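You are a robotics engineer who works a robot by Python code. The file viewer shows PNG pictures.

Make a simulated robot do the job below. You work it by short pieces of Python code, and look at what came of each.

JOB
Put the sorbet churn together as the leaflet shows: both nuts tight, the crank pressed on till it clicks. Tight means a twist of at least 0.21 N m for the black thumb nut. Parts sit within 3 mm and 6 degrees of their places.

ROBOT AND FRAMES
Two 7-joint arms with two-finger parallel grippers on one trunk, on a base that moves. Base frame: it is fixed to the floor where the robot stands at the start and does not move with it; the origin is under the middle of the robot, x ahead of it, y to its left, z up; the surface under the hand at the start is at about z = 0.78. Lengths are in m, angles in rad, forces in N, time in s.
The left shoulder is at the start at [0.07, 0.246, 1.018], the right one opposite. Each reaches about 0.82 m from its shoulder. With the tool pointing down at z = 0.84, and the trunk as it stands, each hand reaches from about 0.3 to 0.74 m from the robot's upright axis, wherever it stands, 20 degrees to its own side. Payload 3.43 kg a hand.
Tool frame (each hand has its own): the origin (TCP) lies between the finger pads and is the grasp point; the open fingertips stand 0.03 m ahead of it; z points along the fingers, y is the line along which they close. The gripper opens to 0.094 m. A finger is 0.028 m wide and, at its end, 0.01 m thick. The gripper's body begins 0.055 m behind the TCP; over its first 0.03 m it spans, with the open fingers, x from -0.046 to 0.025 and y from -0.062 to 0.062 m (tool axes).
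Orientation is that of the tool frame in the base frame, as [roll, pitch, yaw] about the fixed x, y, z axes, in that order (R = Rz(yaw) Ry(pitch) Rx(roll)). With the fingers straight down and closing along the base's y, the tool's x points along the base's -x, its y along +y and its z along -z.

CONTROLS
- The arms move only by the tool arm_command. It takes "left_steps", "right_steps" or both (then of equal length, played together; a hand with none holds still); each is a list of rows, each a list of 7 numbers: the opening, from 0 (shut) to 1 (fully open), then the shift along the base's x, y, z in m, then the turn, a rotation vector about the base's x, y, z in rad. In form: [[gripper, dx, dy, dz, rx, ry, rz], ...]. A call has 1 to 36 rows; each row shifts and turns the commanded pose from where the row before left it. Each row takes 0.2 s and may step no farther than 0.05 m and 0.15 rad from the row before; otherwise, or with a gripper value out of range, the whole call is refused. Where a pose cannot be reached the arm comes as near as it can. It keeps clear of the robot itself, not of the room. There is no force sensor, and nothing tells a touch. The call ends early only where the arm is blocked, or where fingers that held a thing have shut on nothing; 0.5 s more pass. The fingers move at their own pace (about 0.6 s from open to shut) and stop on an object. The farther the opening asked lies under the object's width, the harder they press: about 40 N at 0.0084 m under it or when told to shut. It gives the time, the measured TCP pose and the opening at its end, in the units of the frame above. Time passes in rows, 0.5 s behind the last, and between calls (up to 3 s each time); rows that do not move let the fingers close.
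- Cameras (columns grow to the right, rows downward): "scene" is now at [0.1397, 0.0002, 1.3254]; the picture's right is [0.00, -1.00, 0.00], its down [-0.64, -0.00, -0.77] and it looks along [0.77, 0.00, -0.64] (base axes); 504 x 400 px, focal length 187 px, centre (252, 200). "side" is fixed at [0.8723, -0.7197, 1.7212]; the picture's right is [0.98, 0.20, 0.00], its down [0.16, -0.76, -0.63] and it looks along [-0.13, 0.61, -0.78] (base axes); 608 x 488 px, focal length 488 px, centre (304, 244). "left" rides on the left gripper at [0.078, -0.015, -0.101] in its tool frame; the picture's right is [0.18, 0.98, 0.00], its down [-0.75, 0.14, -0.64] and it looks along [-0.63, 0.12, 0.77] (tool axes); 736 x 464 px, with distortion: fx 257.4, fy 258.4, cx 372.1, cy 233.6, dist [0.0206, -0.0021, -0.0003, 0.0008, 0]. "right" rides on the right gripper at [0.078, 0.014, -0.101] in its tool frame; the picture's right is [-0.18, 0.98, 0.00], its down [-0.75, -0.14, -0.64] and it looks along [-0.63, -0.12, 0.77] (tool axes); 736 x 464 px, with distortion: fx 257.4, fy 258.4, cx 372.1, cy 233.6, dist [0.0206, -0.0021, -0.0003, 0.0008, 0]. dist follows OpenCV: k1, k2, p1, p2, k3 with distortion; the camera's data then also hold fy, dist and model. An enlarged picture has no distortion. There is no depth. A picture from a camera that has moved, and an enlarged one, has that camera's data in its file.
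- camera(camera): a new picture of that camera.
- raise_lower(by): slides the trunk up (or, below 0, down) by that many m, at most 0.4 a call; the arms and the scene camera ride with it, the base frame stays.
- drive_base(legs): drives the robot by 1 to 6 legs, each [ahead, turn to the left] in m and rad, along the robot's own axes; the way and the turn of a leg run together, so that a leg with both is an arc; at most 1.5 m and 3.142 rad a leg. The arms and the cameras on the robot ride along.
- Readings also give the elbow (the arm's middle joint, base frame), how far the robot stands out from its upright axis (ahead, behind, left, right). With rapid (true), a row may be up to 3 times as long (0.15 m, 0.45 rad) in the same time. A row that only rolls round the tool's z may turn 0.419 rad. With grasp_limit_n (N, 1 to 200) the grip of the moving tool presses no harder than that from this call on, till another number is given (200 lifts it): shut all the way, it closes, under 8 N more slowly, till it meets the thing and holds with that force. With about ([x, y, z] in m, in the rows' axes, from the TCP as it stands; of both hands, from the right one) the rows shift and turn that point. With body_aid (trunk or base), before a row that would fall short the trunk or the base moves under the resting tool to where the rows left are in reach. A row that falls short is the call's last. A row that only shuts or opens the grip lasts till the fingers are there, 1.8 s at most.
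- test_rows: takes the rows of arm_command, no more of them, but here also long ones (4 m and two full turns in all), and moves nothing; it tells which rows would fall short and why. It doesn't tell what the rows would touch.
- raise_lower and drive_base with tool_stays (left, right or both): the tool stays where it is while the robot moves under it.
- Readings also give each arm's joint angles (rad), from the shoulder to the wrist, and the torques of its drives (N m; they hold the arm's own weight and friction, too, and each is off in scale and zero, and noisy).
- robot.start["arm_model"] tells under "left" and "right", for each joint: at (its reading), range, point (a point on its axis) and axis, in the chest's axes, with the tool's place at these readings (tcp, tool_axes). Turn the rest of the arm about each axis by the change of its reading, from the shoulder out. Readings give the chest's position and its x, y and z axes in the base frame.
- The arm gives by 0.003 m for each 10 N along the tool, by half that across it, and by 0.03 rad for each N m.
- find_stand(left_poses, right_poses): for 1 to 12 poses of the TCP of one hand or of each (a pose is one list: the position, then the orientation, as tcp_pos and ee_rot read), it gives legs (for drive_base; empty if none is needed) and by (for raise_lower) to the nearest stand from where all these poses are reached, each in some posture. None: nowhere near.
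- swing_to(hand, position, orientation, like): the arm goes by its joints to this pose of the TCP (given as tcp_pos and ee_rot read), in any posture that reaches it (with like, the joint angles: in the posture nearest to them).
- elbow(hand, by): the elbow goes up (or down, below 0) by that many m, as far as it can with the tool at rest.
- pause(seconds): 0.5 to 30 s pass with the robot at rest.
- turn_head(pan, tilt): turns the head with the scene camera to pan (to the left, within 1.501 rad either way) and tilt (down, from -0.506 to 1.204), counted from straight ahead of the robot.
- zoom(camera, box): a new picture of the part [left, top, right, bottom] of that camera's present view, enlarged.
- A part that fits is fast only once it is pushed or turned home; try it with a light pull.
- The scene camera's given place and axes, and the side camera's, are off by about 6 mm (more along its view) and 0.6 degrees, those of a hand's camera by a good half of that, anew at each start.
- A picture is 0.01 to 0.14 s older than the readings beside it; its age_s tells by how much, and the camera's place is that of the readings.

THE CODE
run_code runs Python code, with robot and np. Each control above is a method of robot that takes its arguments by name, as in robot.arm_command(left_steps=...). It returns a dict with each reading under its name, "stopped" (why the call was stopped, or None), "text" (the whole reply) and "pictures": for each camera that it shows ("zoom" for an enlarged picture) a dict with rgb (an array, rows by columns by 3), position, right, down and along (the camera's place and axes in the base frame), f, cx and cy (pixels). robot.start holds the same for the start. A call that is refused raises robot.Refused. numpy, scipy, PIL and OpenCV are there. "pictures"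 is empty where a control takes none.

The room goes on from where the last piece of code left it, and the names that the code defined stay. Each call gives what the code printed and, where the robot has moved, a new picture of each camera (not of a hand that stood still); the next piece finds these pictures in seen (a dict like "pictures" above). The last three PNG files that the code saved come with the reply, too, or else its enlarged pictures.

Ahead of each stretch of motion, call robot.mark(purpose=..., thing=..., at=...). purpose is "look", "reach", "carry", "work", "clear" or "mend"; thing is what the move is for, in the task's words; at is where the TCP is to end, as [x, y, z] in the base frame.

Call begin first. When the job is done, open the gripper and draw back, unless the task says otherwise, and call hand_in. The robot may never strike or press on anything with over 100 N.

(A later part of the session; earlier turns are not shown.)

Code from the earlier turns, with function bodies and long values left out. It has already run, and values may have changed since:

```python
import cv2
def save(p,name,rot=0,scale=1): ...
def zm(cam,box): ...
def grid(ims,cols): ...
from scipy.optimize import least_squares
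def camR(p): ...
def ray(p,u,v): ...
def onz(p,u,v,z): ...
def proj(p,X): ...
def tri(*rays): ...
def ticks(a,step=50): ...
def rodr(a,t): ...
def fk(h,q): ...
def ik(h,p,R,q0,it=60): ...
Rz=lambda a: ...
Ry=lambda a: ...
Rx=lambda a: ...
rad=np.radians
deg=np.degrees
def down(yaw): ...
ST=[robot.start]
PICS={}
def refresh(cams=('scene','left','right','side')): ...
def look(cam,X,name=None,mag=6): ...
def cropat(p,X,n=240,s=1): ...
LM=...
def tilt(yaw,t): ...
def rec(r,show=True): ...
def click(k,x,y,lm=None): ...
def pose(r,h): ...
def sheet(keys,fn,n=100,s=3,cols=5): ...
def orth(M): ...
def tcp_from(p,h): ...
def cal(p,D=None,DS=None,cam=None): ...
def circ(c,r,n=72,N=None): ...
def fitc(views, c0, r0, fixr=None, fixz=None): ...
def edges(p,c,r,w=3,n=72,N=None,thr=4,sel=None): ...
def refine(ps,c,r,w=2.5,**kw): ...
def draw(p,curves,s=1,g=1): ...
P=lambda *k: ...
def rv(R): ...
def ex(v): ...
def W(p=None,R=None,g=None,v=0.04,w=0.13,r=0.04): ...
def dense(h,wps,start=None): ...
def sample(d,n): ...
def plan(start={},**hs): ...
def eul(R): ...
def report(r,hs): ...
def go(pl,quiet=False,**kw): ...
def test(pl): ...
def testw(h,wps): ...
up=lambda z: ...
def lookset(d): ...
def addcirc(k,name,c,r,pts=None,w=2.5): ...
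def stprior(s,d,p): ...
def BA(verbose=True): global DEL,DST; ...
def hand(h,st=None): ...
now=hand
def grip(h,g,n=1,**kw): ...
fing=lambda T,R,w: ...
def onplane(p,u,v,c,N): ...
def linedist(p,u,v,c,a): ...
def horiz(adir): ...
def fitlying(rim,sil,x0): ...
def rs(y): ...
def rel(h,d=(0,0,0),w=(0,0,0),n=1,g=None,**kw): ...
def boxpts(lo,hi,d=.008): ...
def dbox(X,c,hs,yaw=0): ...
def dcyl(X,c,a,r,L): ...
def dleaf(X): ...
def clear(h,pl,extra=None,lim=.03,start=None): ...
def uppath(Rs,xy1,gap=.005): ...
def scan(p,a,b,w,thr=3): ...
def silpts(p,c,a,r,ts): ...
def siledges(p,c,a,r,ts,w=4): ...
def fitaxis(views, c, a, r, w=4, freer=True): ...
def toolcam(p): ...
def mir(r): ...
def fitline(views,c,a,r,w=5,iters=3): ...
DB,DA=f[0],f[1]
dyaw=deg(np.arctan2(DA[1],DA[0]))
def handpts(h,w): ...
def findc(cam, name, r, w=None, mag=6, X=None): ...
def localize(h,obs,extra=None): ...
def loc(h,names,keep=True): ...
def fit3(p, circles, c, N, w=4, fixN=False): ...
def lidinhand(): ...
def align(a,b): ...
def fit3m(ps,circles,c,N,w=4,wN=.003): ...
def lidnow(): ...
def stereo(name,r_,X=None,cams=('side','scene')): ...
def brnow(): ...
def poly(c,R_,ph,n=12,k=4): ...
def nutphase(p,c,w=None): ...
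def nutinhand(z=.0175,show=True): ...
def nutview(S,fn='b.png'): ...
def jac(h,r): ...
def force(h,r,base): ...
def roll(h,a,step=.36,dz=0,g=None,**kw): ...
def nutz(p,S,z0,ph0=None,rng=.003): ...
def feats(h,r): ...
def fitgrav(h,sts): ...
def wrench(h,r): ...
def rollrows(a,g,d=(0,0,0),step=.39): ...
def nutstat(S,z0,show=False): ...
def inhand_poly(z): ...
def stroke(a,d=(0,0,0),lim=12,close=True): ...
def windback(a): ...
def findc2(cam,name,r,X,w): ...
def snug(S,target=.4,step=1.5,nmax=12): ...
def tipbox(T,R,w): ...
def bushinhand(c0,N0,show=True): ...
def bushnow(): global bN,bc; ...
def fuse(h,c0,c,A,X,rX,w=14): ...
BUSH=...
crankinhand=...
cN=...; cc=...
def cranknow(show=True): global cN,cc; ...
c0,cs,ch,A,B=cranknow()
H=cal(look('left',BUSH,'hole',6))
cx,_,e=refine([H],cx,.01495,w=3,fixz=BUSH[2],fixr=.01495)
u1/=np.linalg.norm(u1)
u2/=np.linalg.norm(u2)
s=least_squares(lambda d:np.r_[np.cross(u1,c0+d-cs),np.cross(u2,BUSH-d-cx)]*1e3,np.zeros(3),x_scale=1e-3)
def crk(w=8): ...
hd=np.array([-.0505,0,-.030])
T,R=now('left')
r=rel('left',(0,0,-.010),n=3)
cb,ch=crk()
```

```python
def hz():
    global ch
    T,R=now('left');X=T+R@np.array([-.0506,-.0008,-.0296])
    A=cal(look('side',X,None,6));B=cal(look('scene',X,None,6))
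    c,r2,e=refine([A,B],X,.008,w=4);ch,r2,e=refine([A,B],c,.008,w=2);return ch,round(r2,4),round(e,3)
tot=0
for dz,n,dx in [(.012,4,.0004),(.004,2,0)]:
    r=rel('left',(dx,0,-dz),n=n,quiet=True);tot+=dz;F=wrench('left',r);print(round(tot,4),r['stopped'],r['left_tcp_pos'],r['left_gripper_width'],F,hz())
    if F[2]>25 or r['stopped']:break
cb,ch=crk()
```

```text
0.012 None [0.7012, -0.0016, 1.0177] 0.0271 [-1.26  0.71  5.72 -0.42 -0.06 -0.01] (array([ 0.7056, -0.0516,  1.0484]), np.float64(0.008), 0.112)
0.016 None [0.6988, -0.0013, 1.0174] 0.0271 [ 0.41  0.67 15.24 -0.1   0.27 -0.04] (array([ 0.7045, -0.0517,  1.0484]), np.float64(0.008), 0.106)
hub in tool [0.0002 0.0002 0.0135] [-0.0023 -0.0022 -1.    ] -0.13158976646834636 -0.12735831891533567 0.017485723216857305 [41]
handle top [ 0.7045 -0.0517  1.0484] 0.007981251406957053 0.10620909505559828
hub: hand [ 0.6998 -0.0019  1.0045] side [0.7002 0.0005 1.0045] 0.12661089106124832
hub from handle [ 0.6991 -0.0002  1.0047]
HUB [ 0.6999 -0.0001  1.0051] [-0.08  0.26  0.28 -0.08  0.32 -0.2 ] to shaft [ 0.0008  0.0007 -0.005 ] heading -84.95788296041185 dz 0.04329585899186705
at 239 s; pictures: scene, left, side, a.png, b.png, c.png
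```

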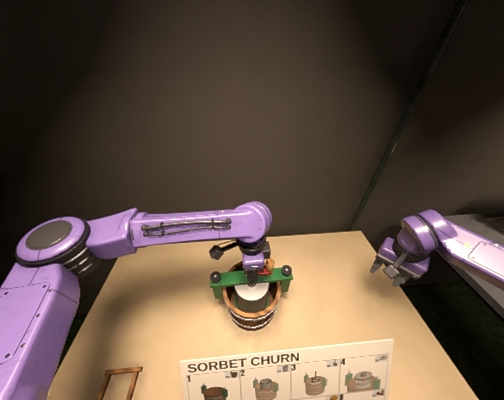

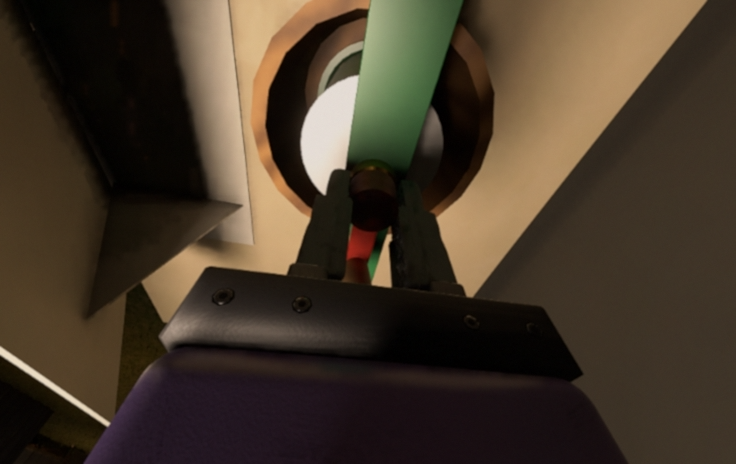

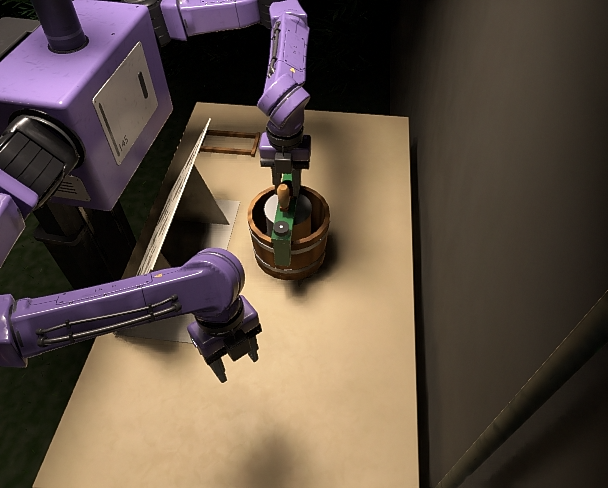

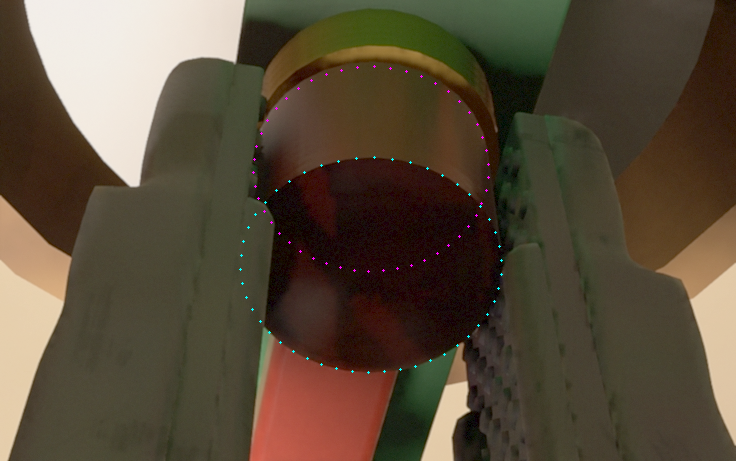

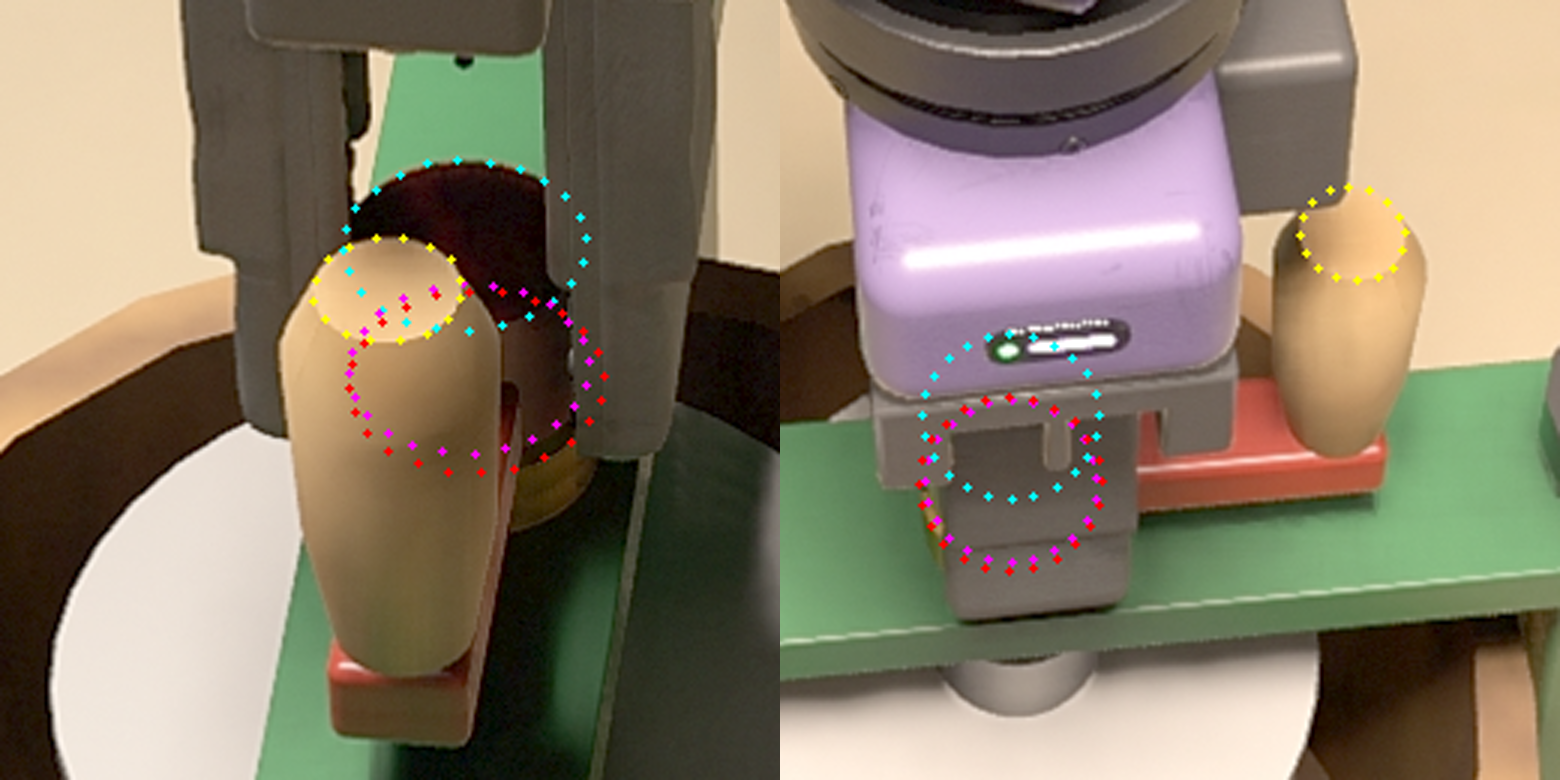

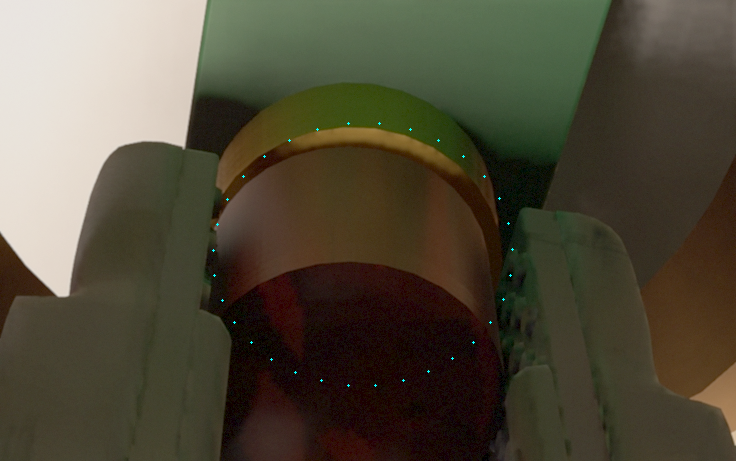

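```python
def hz():
    global ch
    X=ch.copy();A=cal(look('side',X,None,6));B=cal(look('scene',X,None,6))
    best=None
    for dz in(0,-.0007,-.0015,.001,.003,.005):
        c,r2,e=refine([A,B],X+up(dz),.008,w=3);c,r2,e=refine([A,B],c,.008,w=2)
        if abs(r2-.008)<.0002 and(best is None or e<best[2]):best=(c,r2,e)
    ch=best[0];return np.round(ch*1e3,2),round(float(best[1]),4),round(best[2],3)
print(hz())
for dz,n in [(.004,2),(.004,2)]:
    r=rel('left',(0.0003,0,-dz),n=n,quiet=True);tot+=dz;F=wrench('left',r);print(round(tot,4),r['stopped'],r['left_tcp_pos'],r['left_gripper_width'],F,hz())
    if F[2]>32 or r['stopped']:break
cb,ch_=crk()
```

```text
(array([ 704.48,  -51.71, 1048.38]), 0.008, 0.1)
0.02 None [0.7002, -0.0025, 1.0188] 0.0271 [-0.69  1.71 20.56 -0.05  0.09 -0.01] (array([ 704.79,  -52.61, 1048.14]), 0.008, 0.007)
0.024 None [0.6999, -0.0012, 1.0159] 0.0272 [ 1.23  0.3  23.98  0.2   0.22 -0.01] (array([ 704.54,  -53.05, 1047.92]), 0.008, 0.105)
hub in tool [-0.0009  0.0009  0.0145] [-0.1176 -0.0343 -0.9925] -6.758682674603234 -1.9637124424237886 0.02253273245031353 [18]
handle top [ 0.7045 -0.0531  1.0479] 0.007993547010572736 0.10314770597899363
hub: hand [ 0.7014 -0.0034  1.0017] side [ 0.7003 -0.0043  1.0017] 0.17481855545073594
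hub from handle [ 0.6992 -0.0015  1.0043]
HUB [ 0.7007 -0.0023  0.9999] [ 0.17 -0.55 -0.59  0.18 -0.69  0.42] to shaft [0.0001 0.0029 0.0002] heading -85.66313876517333 dz 0.04799458879467344
at 240 s; pictures: scene, side, a.png, b.png, c.png
```

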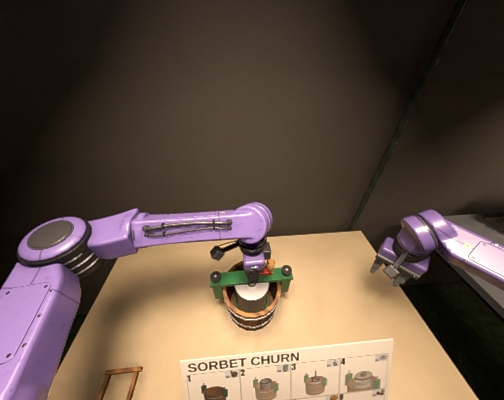

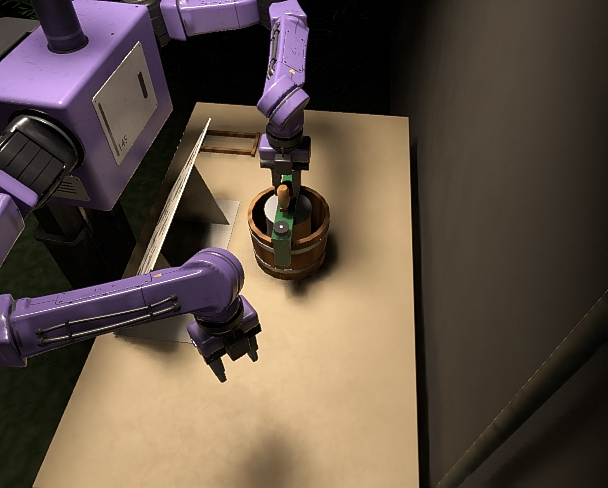

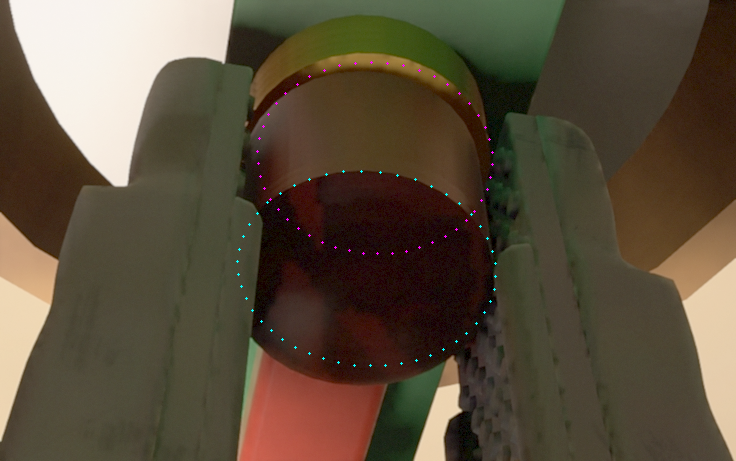

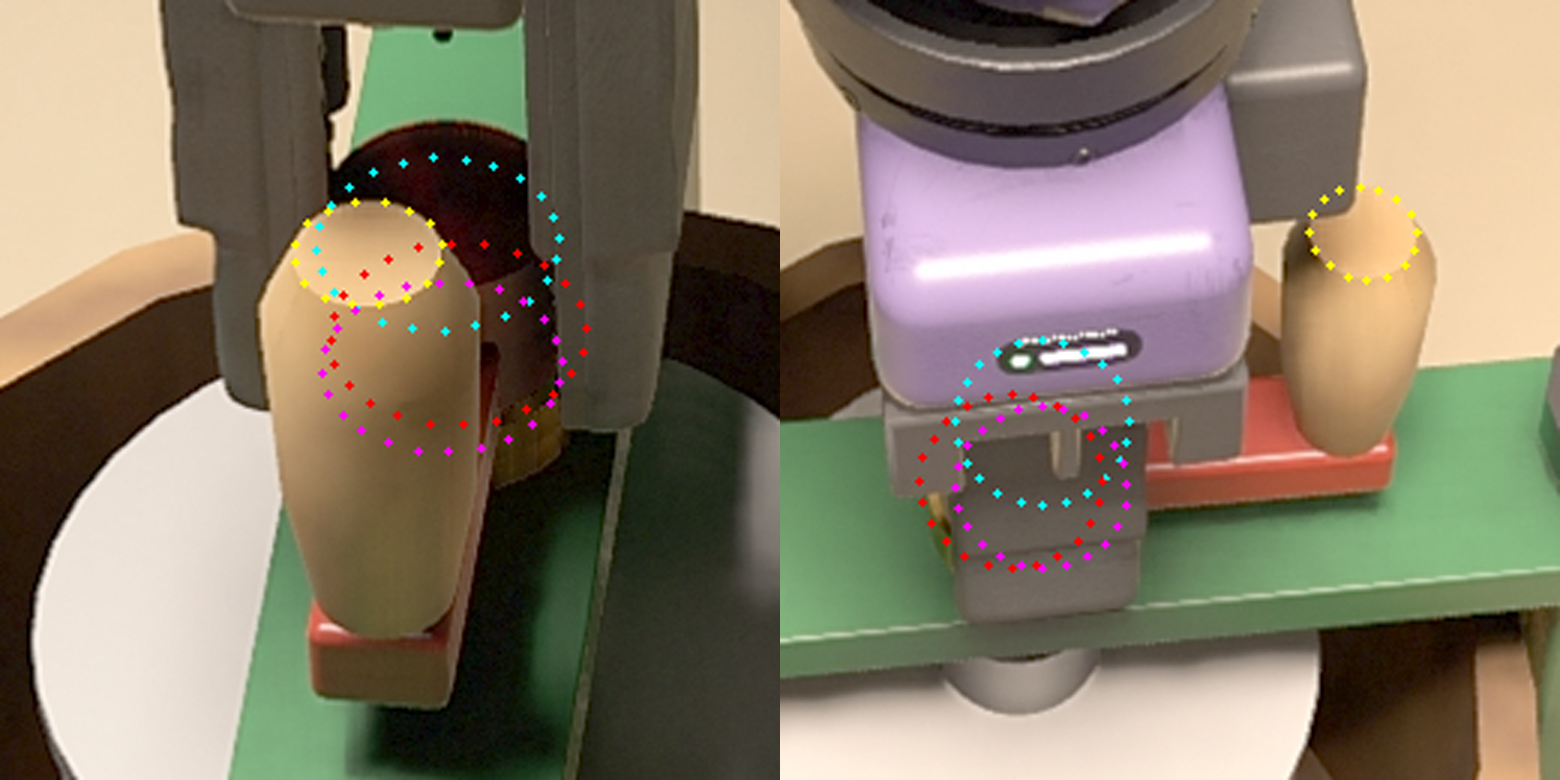

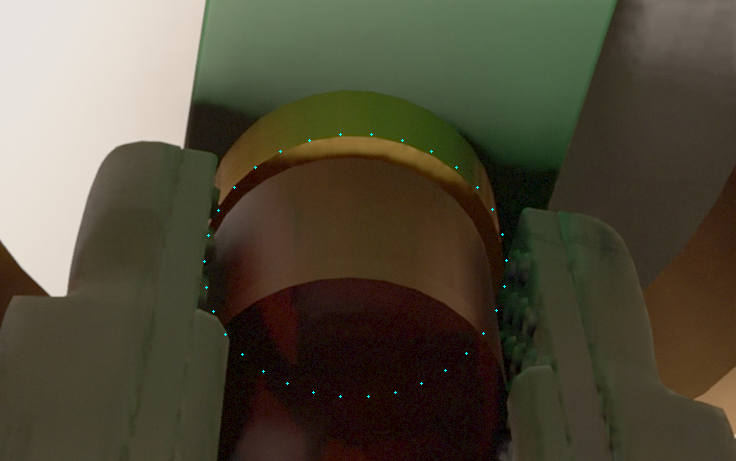

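```python
ks=[k for k in PICS if k[2].startswith('d')];print(ks)
print(DB,DA,dyaw)
print([k for k in PICS if 'lid' in k[2] or 'sock' in k[2]])
```

```text
[(0, 'scene', 'dtop'), (0, 'scene', 'dbot'), (0, 'left', 'dtop'), (0, 'left', 'dbot'), (0, 'side', 'dtop'), (0, 'side', 'dbot'), (1, 'scene', 'dtop'), (18, 'side', 'dash'), (20, 'left', 'dash'), (21, 'left', 'dash'), (21, 'side', 'dash'), (23, 'side', 'dash'), (24, 'left', 'dash'), (24, 'side', 'dash'), (24, 'scene', 'dash'), (25, 'left', 'dash'), (25, 'side', 'dash'), (26, 'side', 'dash'), (26, 'left', 'dash'), (26, 'side', 'dtop'), (27, 'side', 'dtop'), (28, 'left', 'dash'), (28, 'side', 'dash'), (28, 'scene', 'dash'), (37, 'side', 'dtop'), (37, 'scene', 'dtop'), (44, 'side', 'dtop'), (44, 'scene', 'dtop'), (74, 'side', 'dtop'), (74, 'scene', 'dtop'), (108, 'side', 'dtop'), (108, 'scene', 'dtop'), (110, 'side', 'dtop'), (110, 'scene', 'dtop'), (118, 'side', 'dtop'), (118, 'scene', 'dtop')]
[0.3501 0.3525 0.7968] [0.9971 0.0766 0.0026] 4.394405214359441
[(0, 'right', 'lid'), (0, 'side', 'lid'), (1, 'scene', 'lid'), (1, 'right', 'lid'), (2, 'scene', 'lid'), (2, 'right', 'lid'), (2, 'left', 'sock'), (2, 'right', 'lidall'), (28, 'right', 'lid'), (28, 'right', 'lidall'), (29, 'right', 'lid'), (30, 'right', 'lidall'), (31, 'right', 'lidall'), (31, 'side', 'lid2'), (31, 'scene', 'lid2'), (31, 'left', 'lid2'), (32, 'side', 'lid2'), (32, 'scene', 'lid2'), (32, 'right', 'lidall'), (33, 'side', 'lid2'), (33, 'scene', 'lid2'), (33, 'right', 'lidall'), (34, 'side', 'lid2'), (34, 'scene', 'lid2'), (34, 'right', 'lidall'), (35, 'side', 'lid2'), (35, 'scene', 'lid2'), (35, 'right', 'lidall'), (37, 'side', 'lid2'), (37, 'scene', 'lid2')]
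at 240 s; pictures: none, as the robot has not moved
```

```python
q=P(18,'side','dash');ticksX=np.array([DB+DA*s for s in np.arange(0,.211,.01)])
save(draw(q,[ticksX,ticksX[::5]],2,g=.7),'a.png')
q=P(28,'side','dash');tz=np.array([[.7003,-.0007,z] for z in np.arange(.79,1.001,.01)]);save(draw(q,[tz,tz[1::5]],2,g=.7),'b.png')
q=P(24,'side','dash');save(draw(q,[],2,g=.7),'c.png')
```

```text
at 240 s; pictures: a.png, b.png, c.png
```

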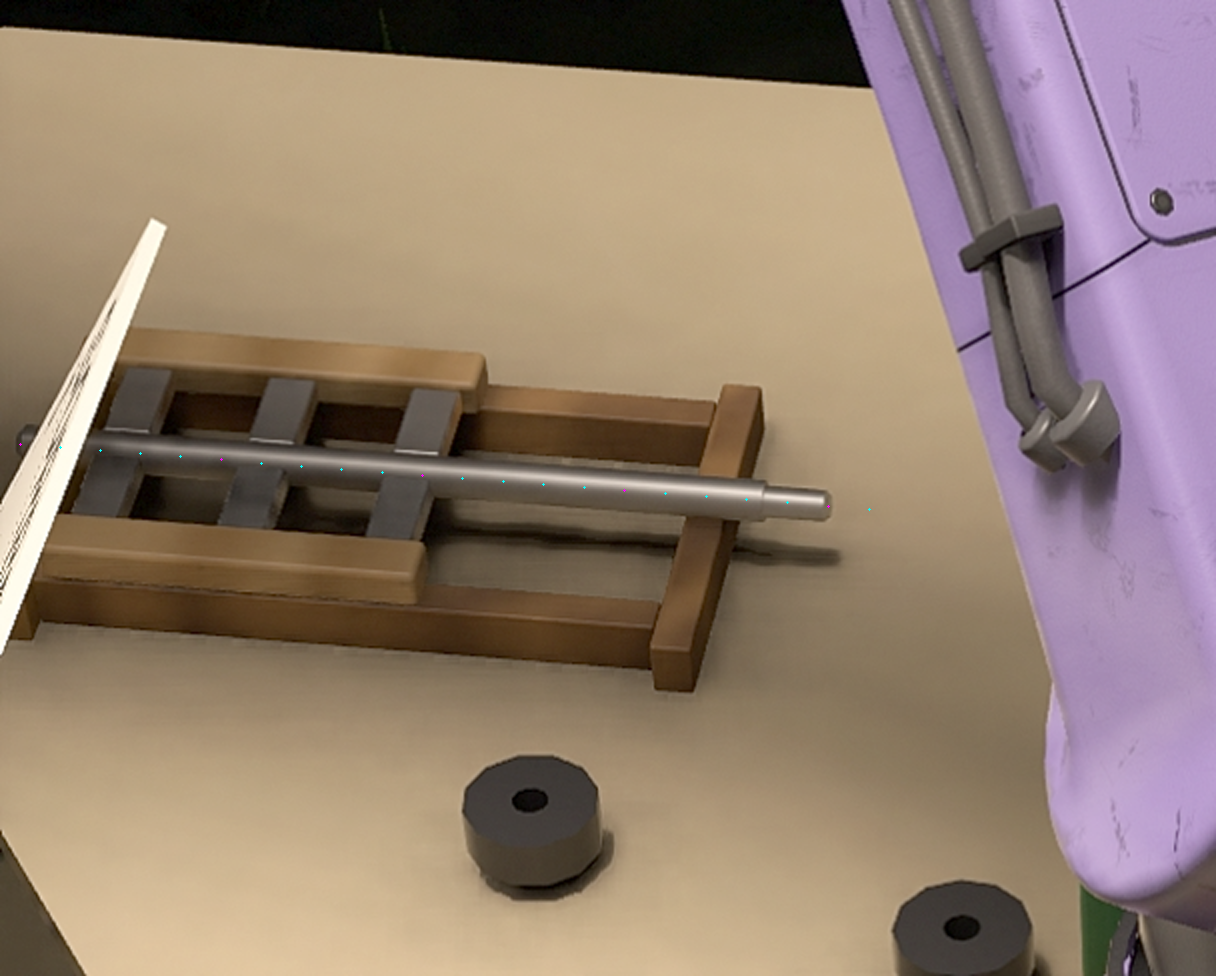

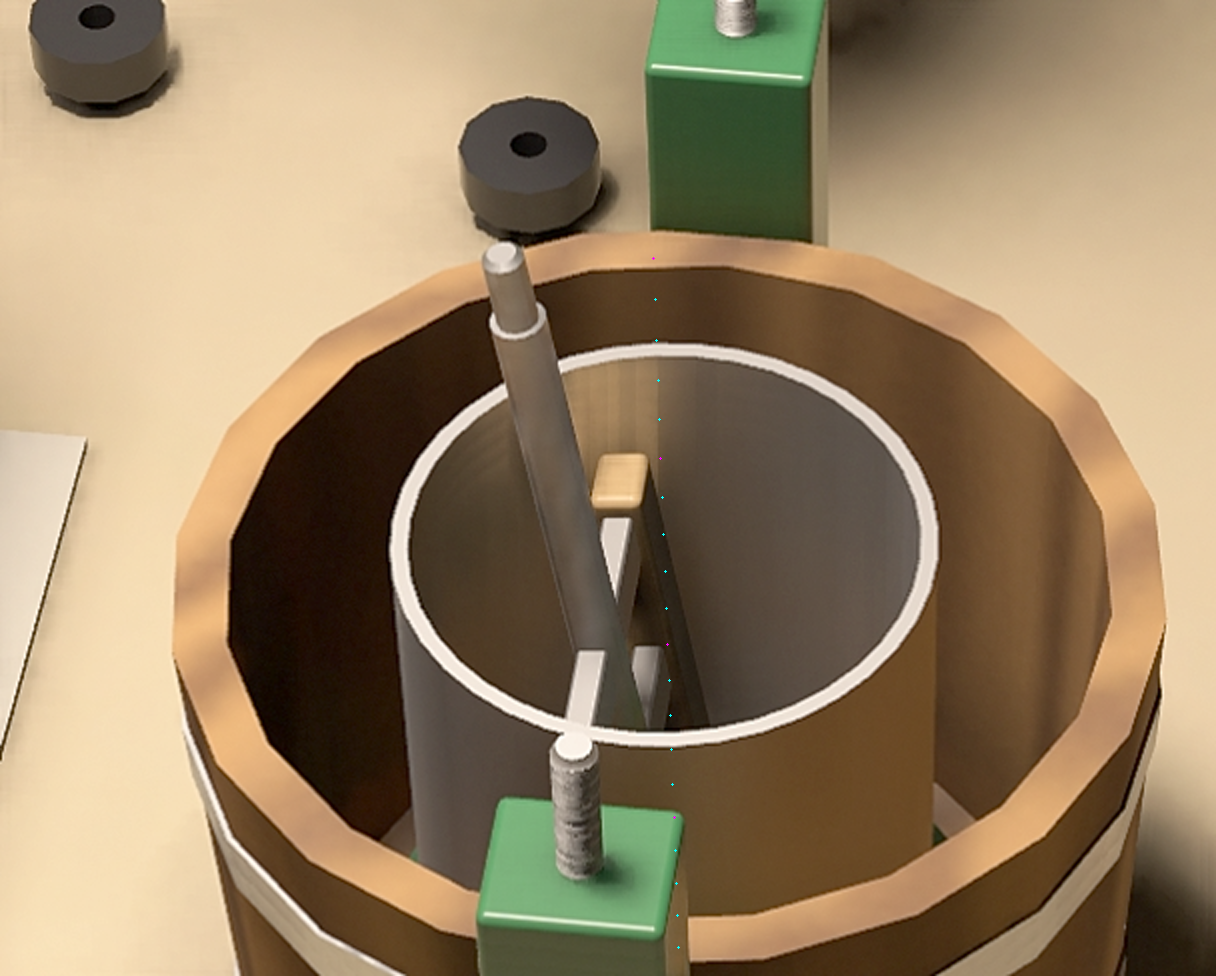

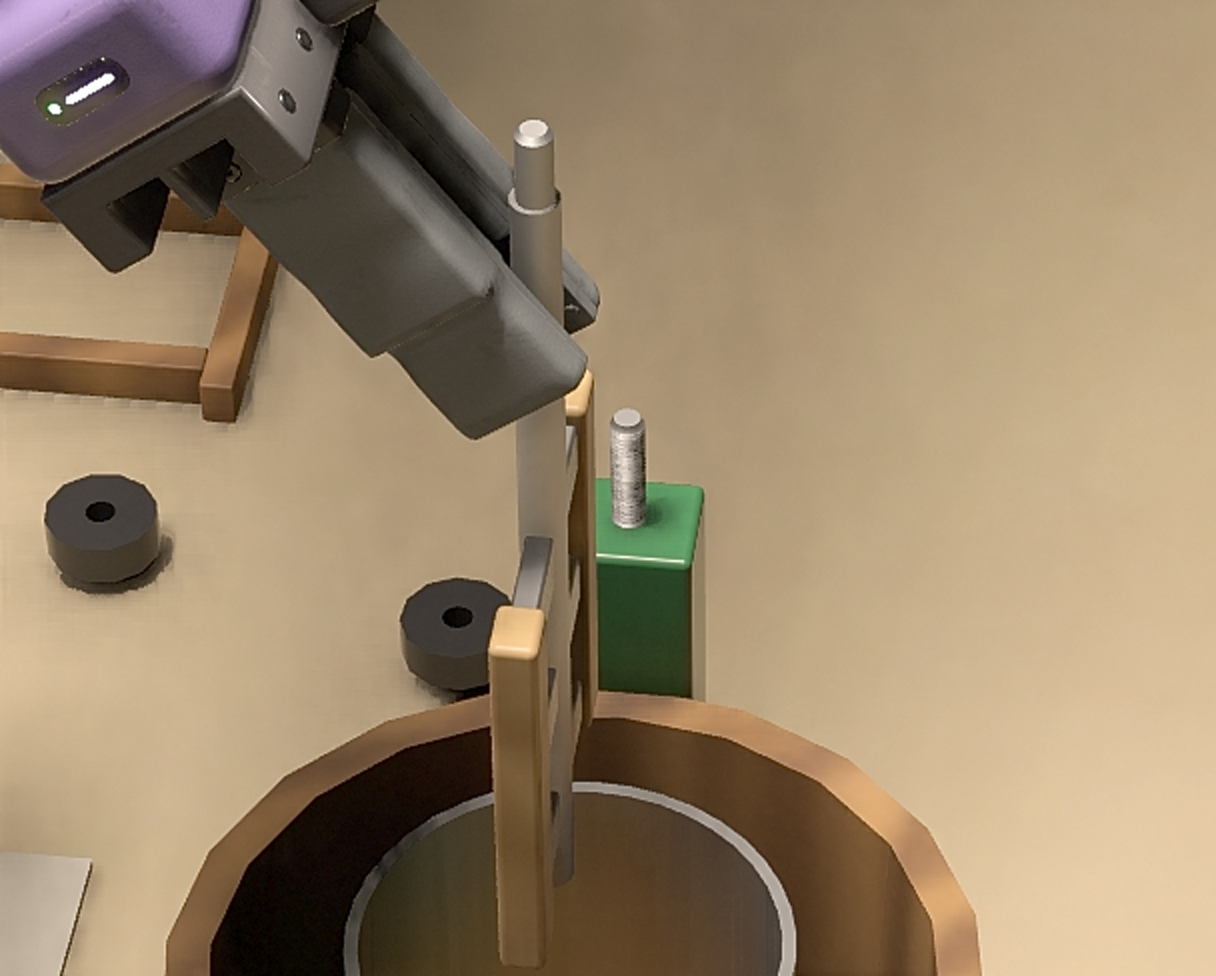

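```python
XL=np.array([.7008,.0003,.93])
def lidpics(): return [cal(look('side',XL,None,6)),cal(look('scene',XL,None,6))]
L0=lidpics()
def lidz(ps,z=.93):
    c=np.array([.7008,.0003,z]);c,r_,e=refine(ps,c,.055,w=8);c,r_,e=refine(ps,c,r_,w=2.5);return np.round(c*1e3,2),round(float(r_)*1e3,2),round(e,3)
print('lid',lidz(L0,.928));print('lid',lidz(L0,.931))
T,R=now('left');robot.mark(purpose='work',thing='crank',at=(T+up(.008)).tolist())
r=rel('left',(0,0,.012),n=3,quiet=True);F=wrench('left',r);print(r['stopped'],r['left_tcp_pos'],r['left_gripper_width'],F,hz())
L1=lidpics();print('lid',lidz(L1,.928))
save(np.hstack([draw(L0[0],[],g=.7),draw(L1[0],[],g=.7)]),'a.png');save(np.hstack([draw(L0[1],[],g=.7),draw(L1[1],[],g=.7)]),'b.png')
cc,cN,im=crankinhand(np.array([0,0,.0115]),np.array([0,0,-1.]),w=8);save(im,'c.png')
```

```text
lid (array([700.43,  -0.15, 933.29]), 52.0, 0.107)
lid (array([700.43,  -0.15, 933.28]), 52.0, 0.108)
None [0.7006, -0.0014, 1.0158] 0.0272 [ 0.26 -1.29  3.02  0.13  0.04  0.05] (array([ 703.52,  -52.36, 1051.49]), 0.0079, 0.101)
lid (array([700.46,  -0.13, 933.21]), 51.97, 0.09)
hub in tool [0.0002 0.0002 0.0108] [-0.0095  0.001  -1.    ] -0.5464442759014219 0.054758844947010485 0.017799922805775137 [45]
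at 241 s; pictures: scene, side, a.png, b.png, c.png
```

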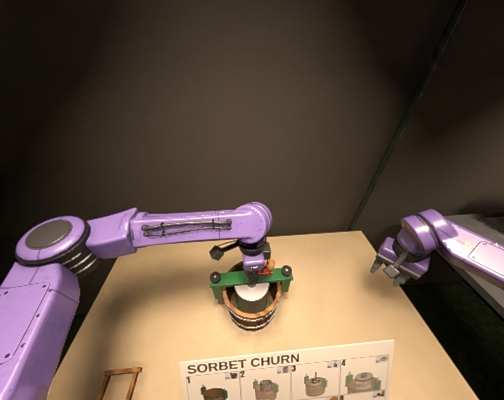

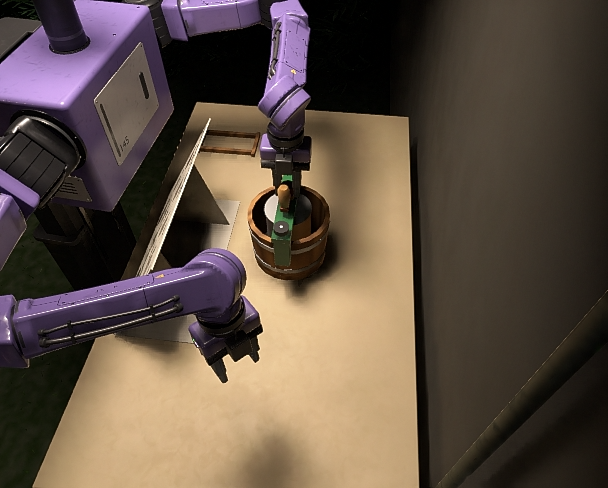

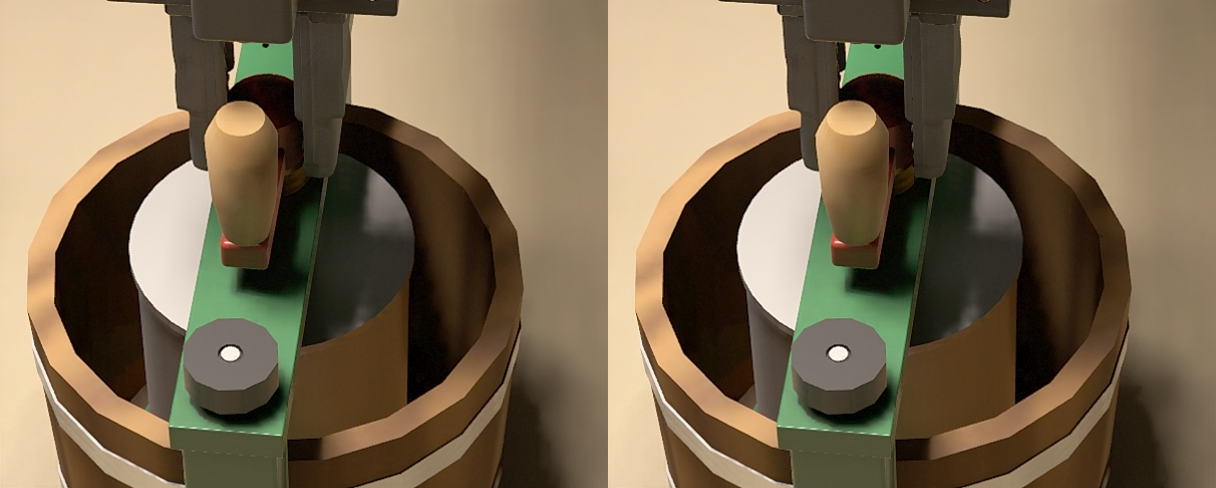

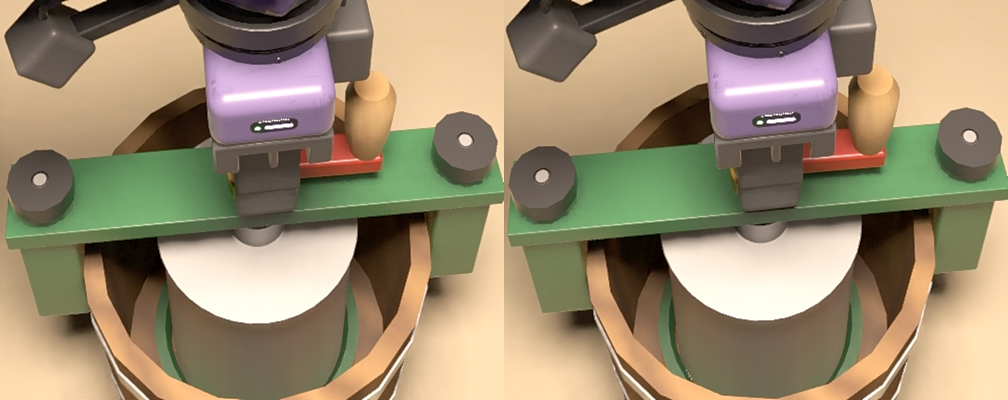

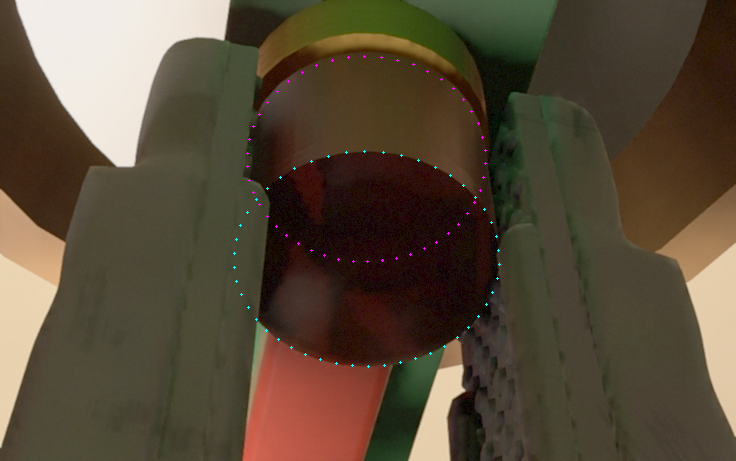

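```python
def hz():
    T,R=now('left');X=T+R@np.array([-.0506,-.0008,-.0323])
    Y,ims=stereo('chd',.008,X=X);return np.round(Y*1e3,2)
lift=0
for dz,n in [(.007,2),(.009,3)]:
    r=rel('left',(0,0,dz),n=n,quiet=True);lift+=dz;F=wrench('left',r);print(lift,r['stopped'],r['left_tcp_pos'],r['left_gripper_width'],F)
    L1=lidpics();lz=lidz(L1,.934);print('lid',lz)
    if F[2]<-4 or lz[0][2]>934.2:break
save(np.hstack([draw(L0[0],[],g=.7),draw(L1[0],[],g=.7)]),'a.png');save(np.hstack([draw(L0[1],[],g=.7),draw(L1[1],[],g=.7)]),'b.png')
H=cal(look('left',BUSH,'hole',6));save(draw(H,[],g=.55),'c.png')
```

```text
0.007 None [0.7013, -0.0008, 1.0205] 0.0272 [-0.31 -0.34 -1.91 -0.02 -0.09  0.04]
lid (array([700.77,   0.26, 933.3 ]), 51.98, 0.078)
0.016 None [0.7004, -0.0008, 1.0296] 0.0272 [-0.47  1.03 -2.32 -0.29 -0.11 -0.03]
lid (array([700.78,   0.35, 933.24]), 51.98, 0.076)
at 243 s; pictures: scene, left, side, a.png, b.png, c.png
```

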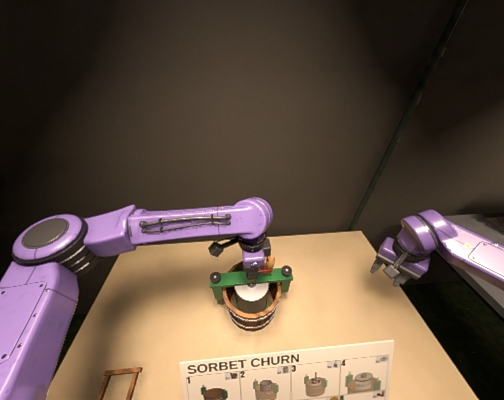

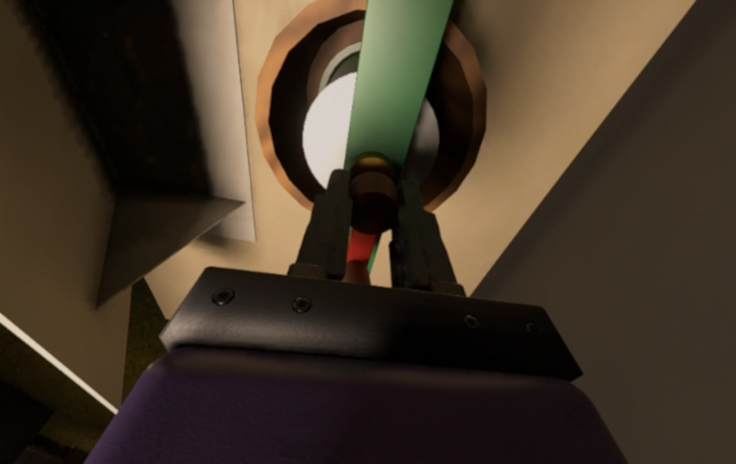

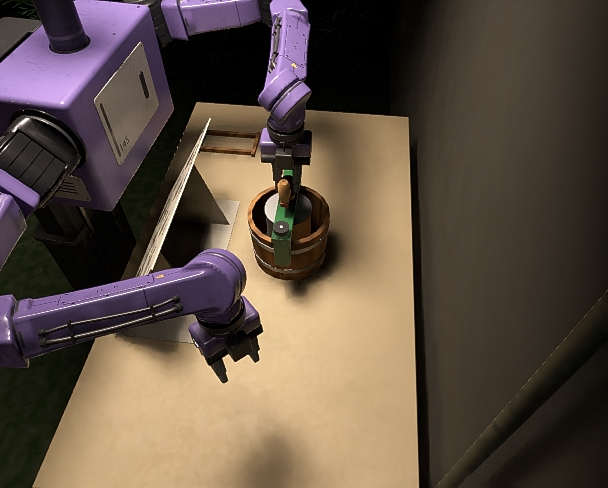

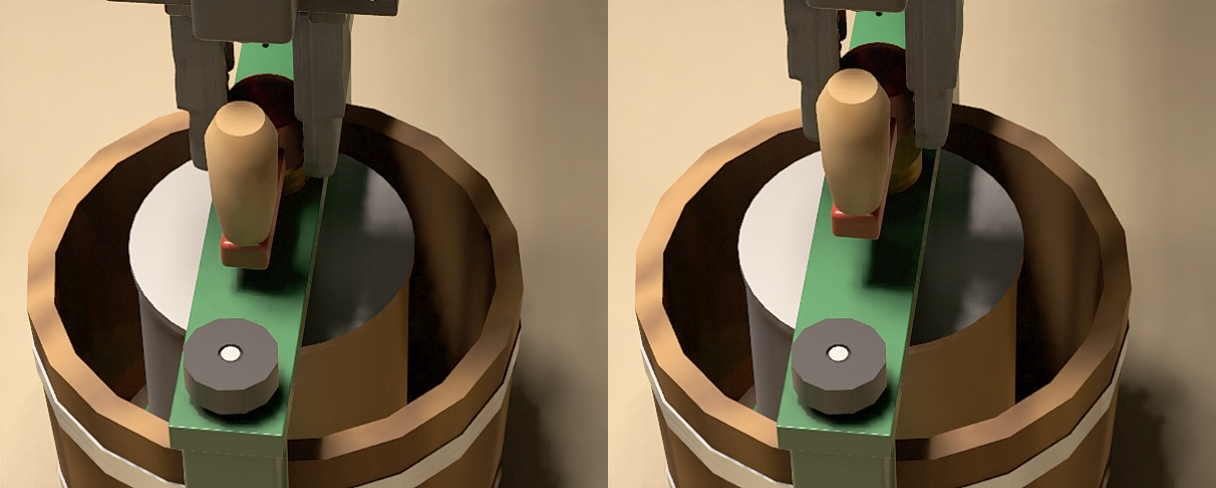

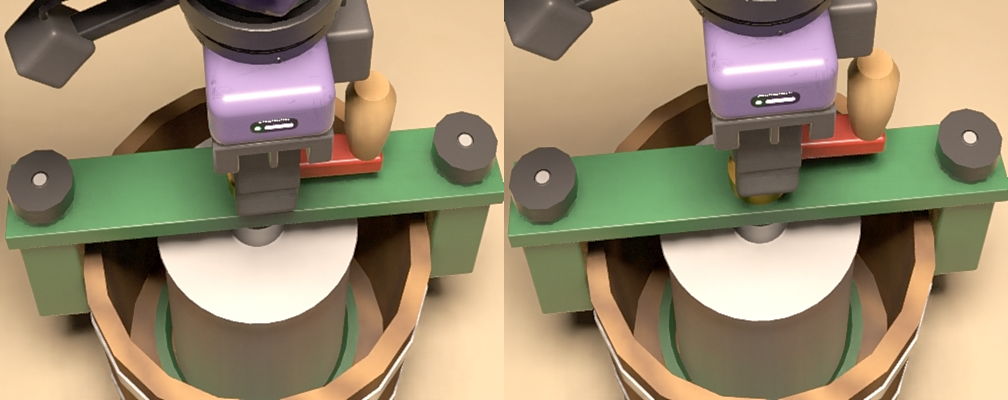

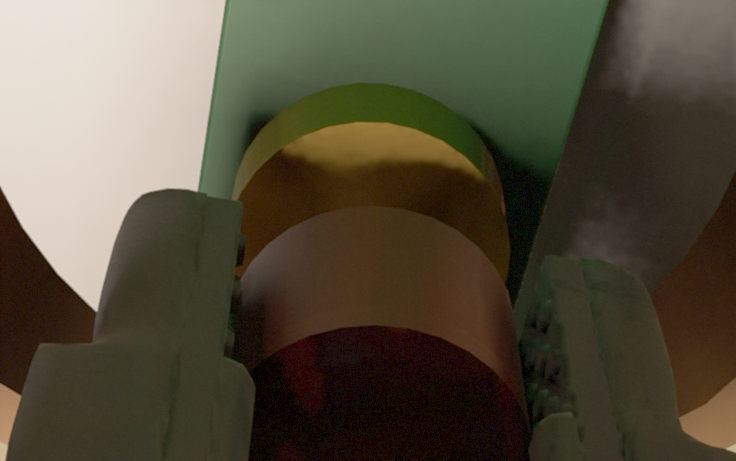

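```python
q=P(18,'side','dash')
for uv in[(486,355),(424,545),(420,575)]:
    X=onz(q,uv[0]/2,uv[1]/2,.7968+.0045);print(X,'along',(X-DB)@DA,'side',np.cross(DA,X-DB)[2])
X=onz(q,831/2,506/2,.7973);print('tip',(X-DB)@DA)
for i in range(1,len(ST)):
    d=np.array(ST[i]['left_tcp_pos'])-ST[i-1]['left_tcp_pos']
    if i>=len(ST)-14 or (d[2]>.004): print(i,d.round(3),ST[i]['left_gripper_width'],wrench('left',ST[i])[:3],ST[i]['left_joint torques'])
ims=[]
for k in[(0,'right','lid'),(31,'left','lid2'),(31,'side','lid2'),(2,'right','lidall')]:
    ims.append(cv2.resize(draw(P(*k),[],g=.6),(600,400)))
save(grid(ims,2),'a.png')
T,R=now('left');Xg=np.array([.7008,.0005,.99]);A=cal(look('side',Xg,None,6));B=cal(look('scene',Xg,None,6))
save(np.hstack([cropat(dict(q,rgb=draw(q,[],g=.5)),Xg,140,4)[0] for q in(A,B)]),'b.png');print(hz())
```

```text
[0.454  0.4028 0.8013] along 0.10746320182371885 side 0.04214932098608712
[0.4595 0.3304 0.8013] along 0.10740894821140695 side -0.030433091643821904
[0.4617 0.3197 0.8013] along 0.1087693495262617 side -0.0413178582494724
tip 0.2006269081412341
1 [ 0.245 -0.003  0.18 ] 0.0936 [-0.13  0.36 -0.86] [9.13, -0.61, 2.93, -7.4, 0.04, -0.13, -0.04]
5 [-0.016 -0.339  0.169] 0.0 [ 1.03 -1.29 -0.01] [12.21, 2.94, 3.89, -5.6, -0.12, 0.02, -0.1]
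11 [0.001 0.    0.014] 0.0942 [-1.59 -0.17  0.62] [14.76, -2.39, 5.64, -2.62, -0.02, -0.11, -0.11]
12 [-0.127 -0.005  0.007] 0.0332 [ 1.8   0.29 -1.26] [1.02, -4.35, 4.66, 6.94, -0.13, 0.53, -0.07]
15 [ 0.001 -0.003  0.018] 0.0071 [-1.06  1.   -2.55] [7.22, -6.66, 7.03, 7.22, -0.42, 0.9, -0.05]
16 [ 0.022 -0.028  0.006] 0.0071 [-0.13 -0.59 -3.41] [15.53, -3.39, 5.62, -4.4, -0.06, -0.22, -0.08]
17 [-0.034 -0.384  0.142] 0.007 [-0.43  0.52 -4.01] [15.75, 3.15, 3.91, -7.53, 0.04, -0.18, -0.08]
23 [ 0.    -0.001  0.01 ] 0.0092 [-0.4   0.96 -2.74] [13.56, -2.15, -0.35, -1.17, -0.16, -1.05, 0.0]
24 [ 0.163 -0.364  0.289] 0.0092 [ 0.85 -2.12 -2.17] [11.24, 2.45, 4.42, -5.69, -0.66, -0.42, -0.03]
47 [ 0.077 -0.13   0.219] 0.0301 [ 0.3  -0.43 -0.26] [12.17, 0.41, 4.07, -4.99, -0.07, -0.08, -0.07]
79 [ 0.204 -0.361  0.217] 0.0302 [-1.26  1.22  0.93] [14.06, 2.49, 4.79, -5.35, -0.12, -0.02, -0.1]
118 [ 0.001  0.001 -0.001] 0.0515 [-0.58  0.68  0.07] [17.13, -0.64, 6.59, 0.76, -0.07, -0.06, -0.04]
119 [ 0.041 -0.127 -0.168] 0.0484 [-1.41  1.16  1.12] [17.96, -2.05, 3.48, 1.12, -0.14, 0.01, -0.09]
120 [-0.001 -0.003 -0.02 ] 0.0453 [-1.01  0.88  1.03] [17.72, -2.4, 2.85, 0.82, -0.06, 0.0, -0.11]
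121 [ 0. -0. -0.] 0.0271 [-0.47  0.88  0.21] [18.1, -2.55, 2.68, 0.9, -0.02, -0.05, -0.1]
122 [-0.196 -0.042  0.225] 0.0271 [-0.75  1.22  0.23] [14.03, -0.7, 6.9, -1.17, 0.01, -0.12, -0.09]
123 [-0.002 -0.001 -0.001] 0.0271 [0.47 1.06 0.04] [14.83, -0.66, 7.0, -0.74, -0.12, 0.03, -0.01]
124 [-0.001 -0.002 -0.01 ] 0.0271 [0.3  0.37 0.78] [13.96, -0.4, 6.99, -0.6, -0.11, 0.03, -0.08]
125 [ 0.002 -0.    -0.009] 0.0271 [-1.26  0.71  5.72] [11.81, -0.63, 5.07, -0.96, -0.23, -0.37, -0.04]
126 [-0.002  0.    -0.   ] 0.0271 [ 0.41  0.67 15.24] [8.3, -0.88, 2.13, 0.09, -0.2, -0.09, -0.01]
127 [ 0.001 -0.001  0.001] 0.0271 [-0.69  1.71 20.56] [6.1, -1.07, 0.63, -0.08, -0.18, 0.08, -0.04]
128 [-0.     0.001 -0.003] 0.0272 [ 1.23  0.3  23.98] [3.78, -0.91, -0.35, 0.74, 0.04, 0.12, -0.04]
129 [ 0.001 -0.    -0.   ] 0.0272 [ 0.26 -1.29  3.02] [12.77, -0.02, 6.0, -0.5, -0.03, -0.16, -0.11]
130 [0.001 0.001 0.005] 0.0272 [-0.31 -0.34 -1.91] [15.24, -0.2, 7.48, -0.87, 0.01, -0.1, -0.1]
131 [-0.001  0.     0.009] 0.0272 [-0.47  1.03 -2.32] [15.45, -0.61, 7.6, -1.12, 0.01, -0.09, -0.03]
chd [ 0.7061 -0.0519  1.0615] [0.0002, 0.0002]
[ 706.12  -51.86 1061.51]
at 243 s; pictures: a.png, b.png
```

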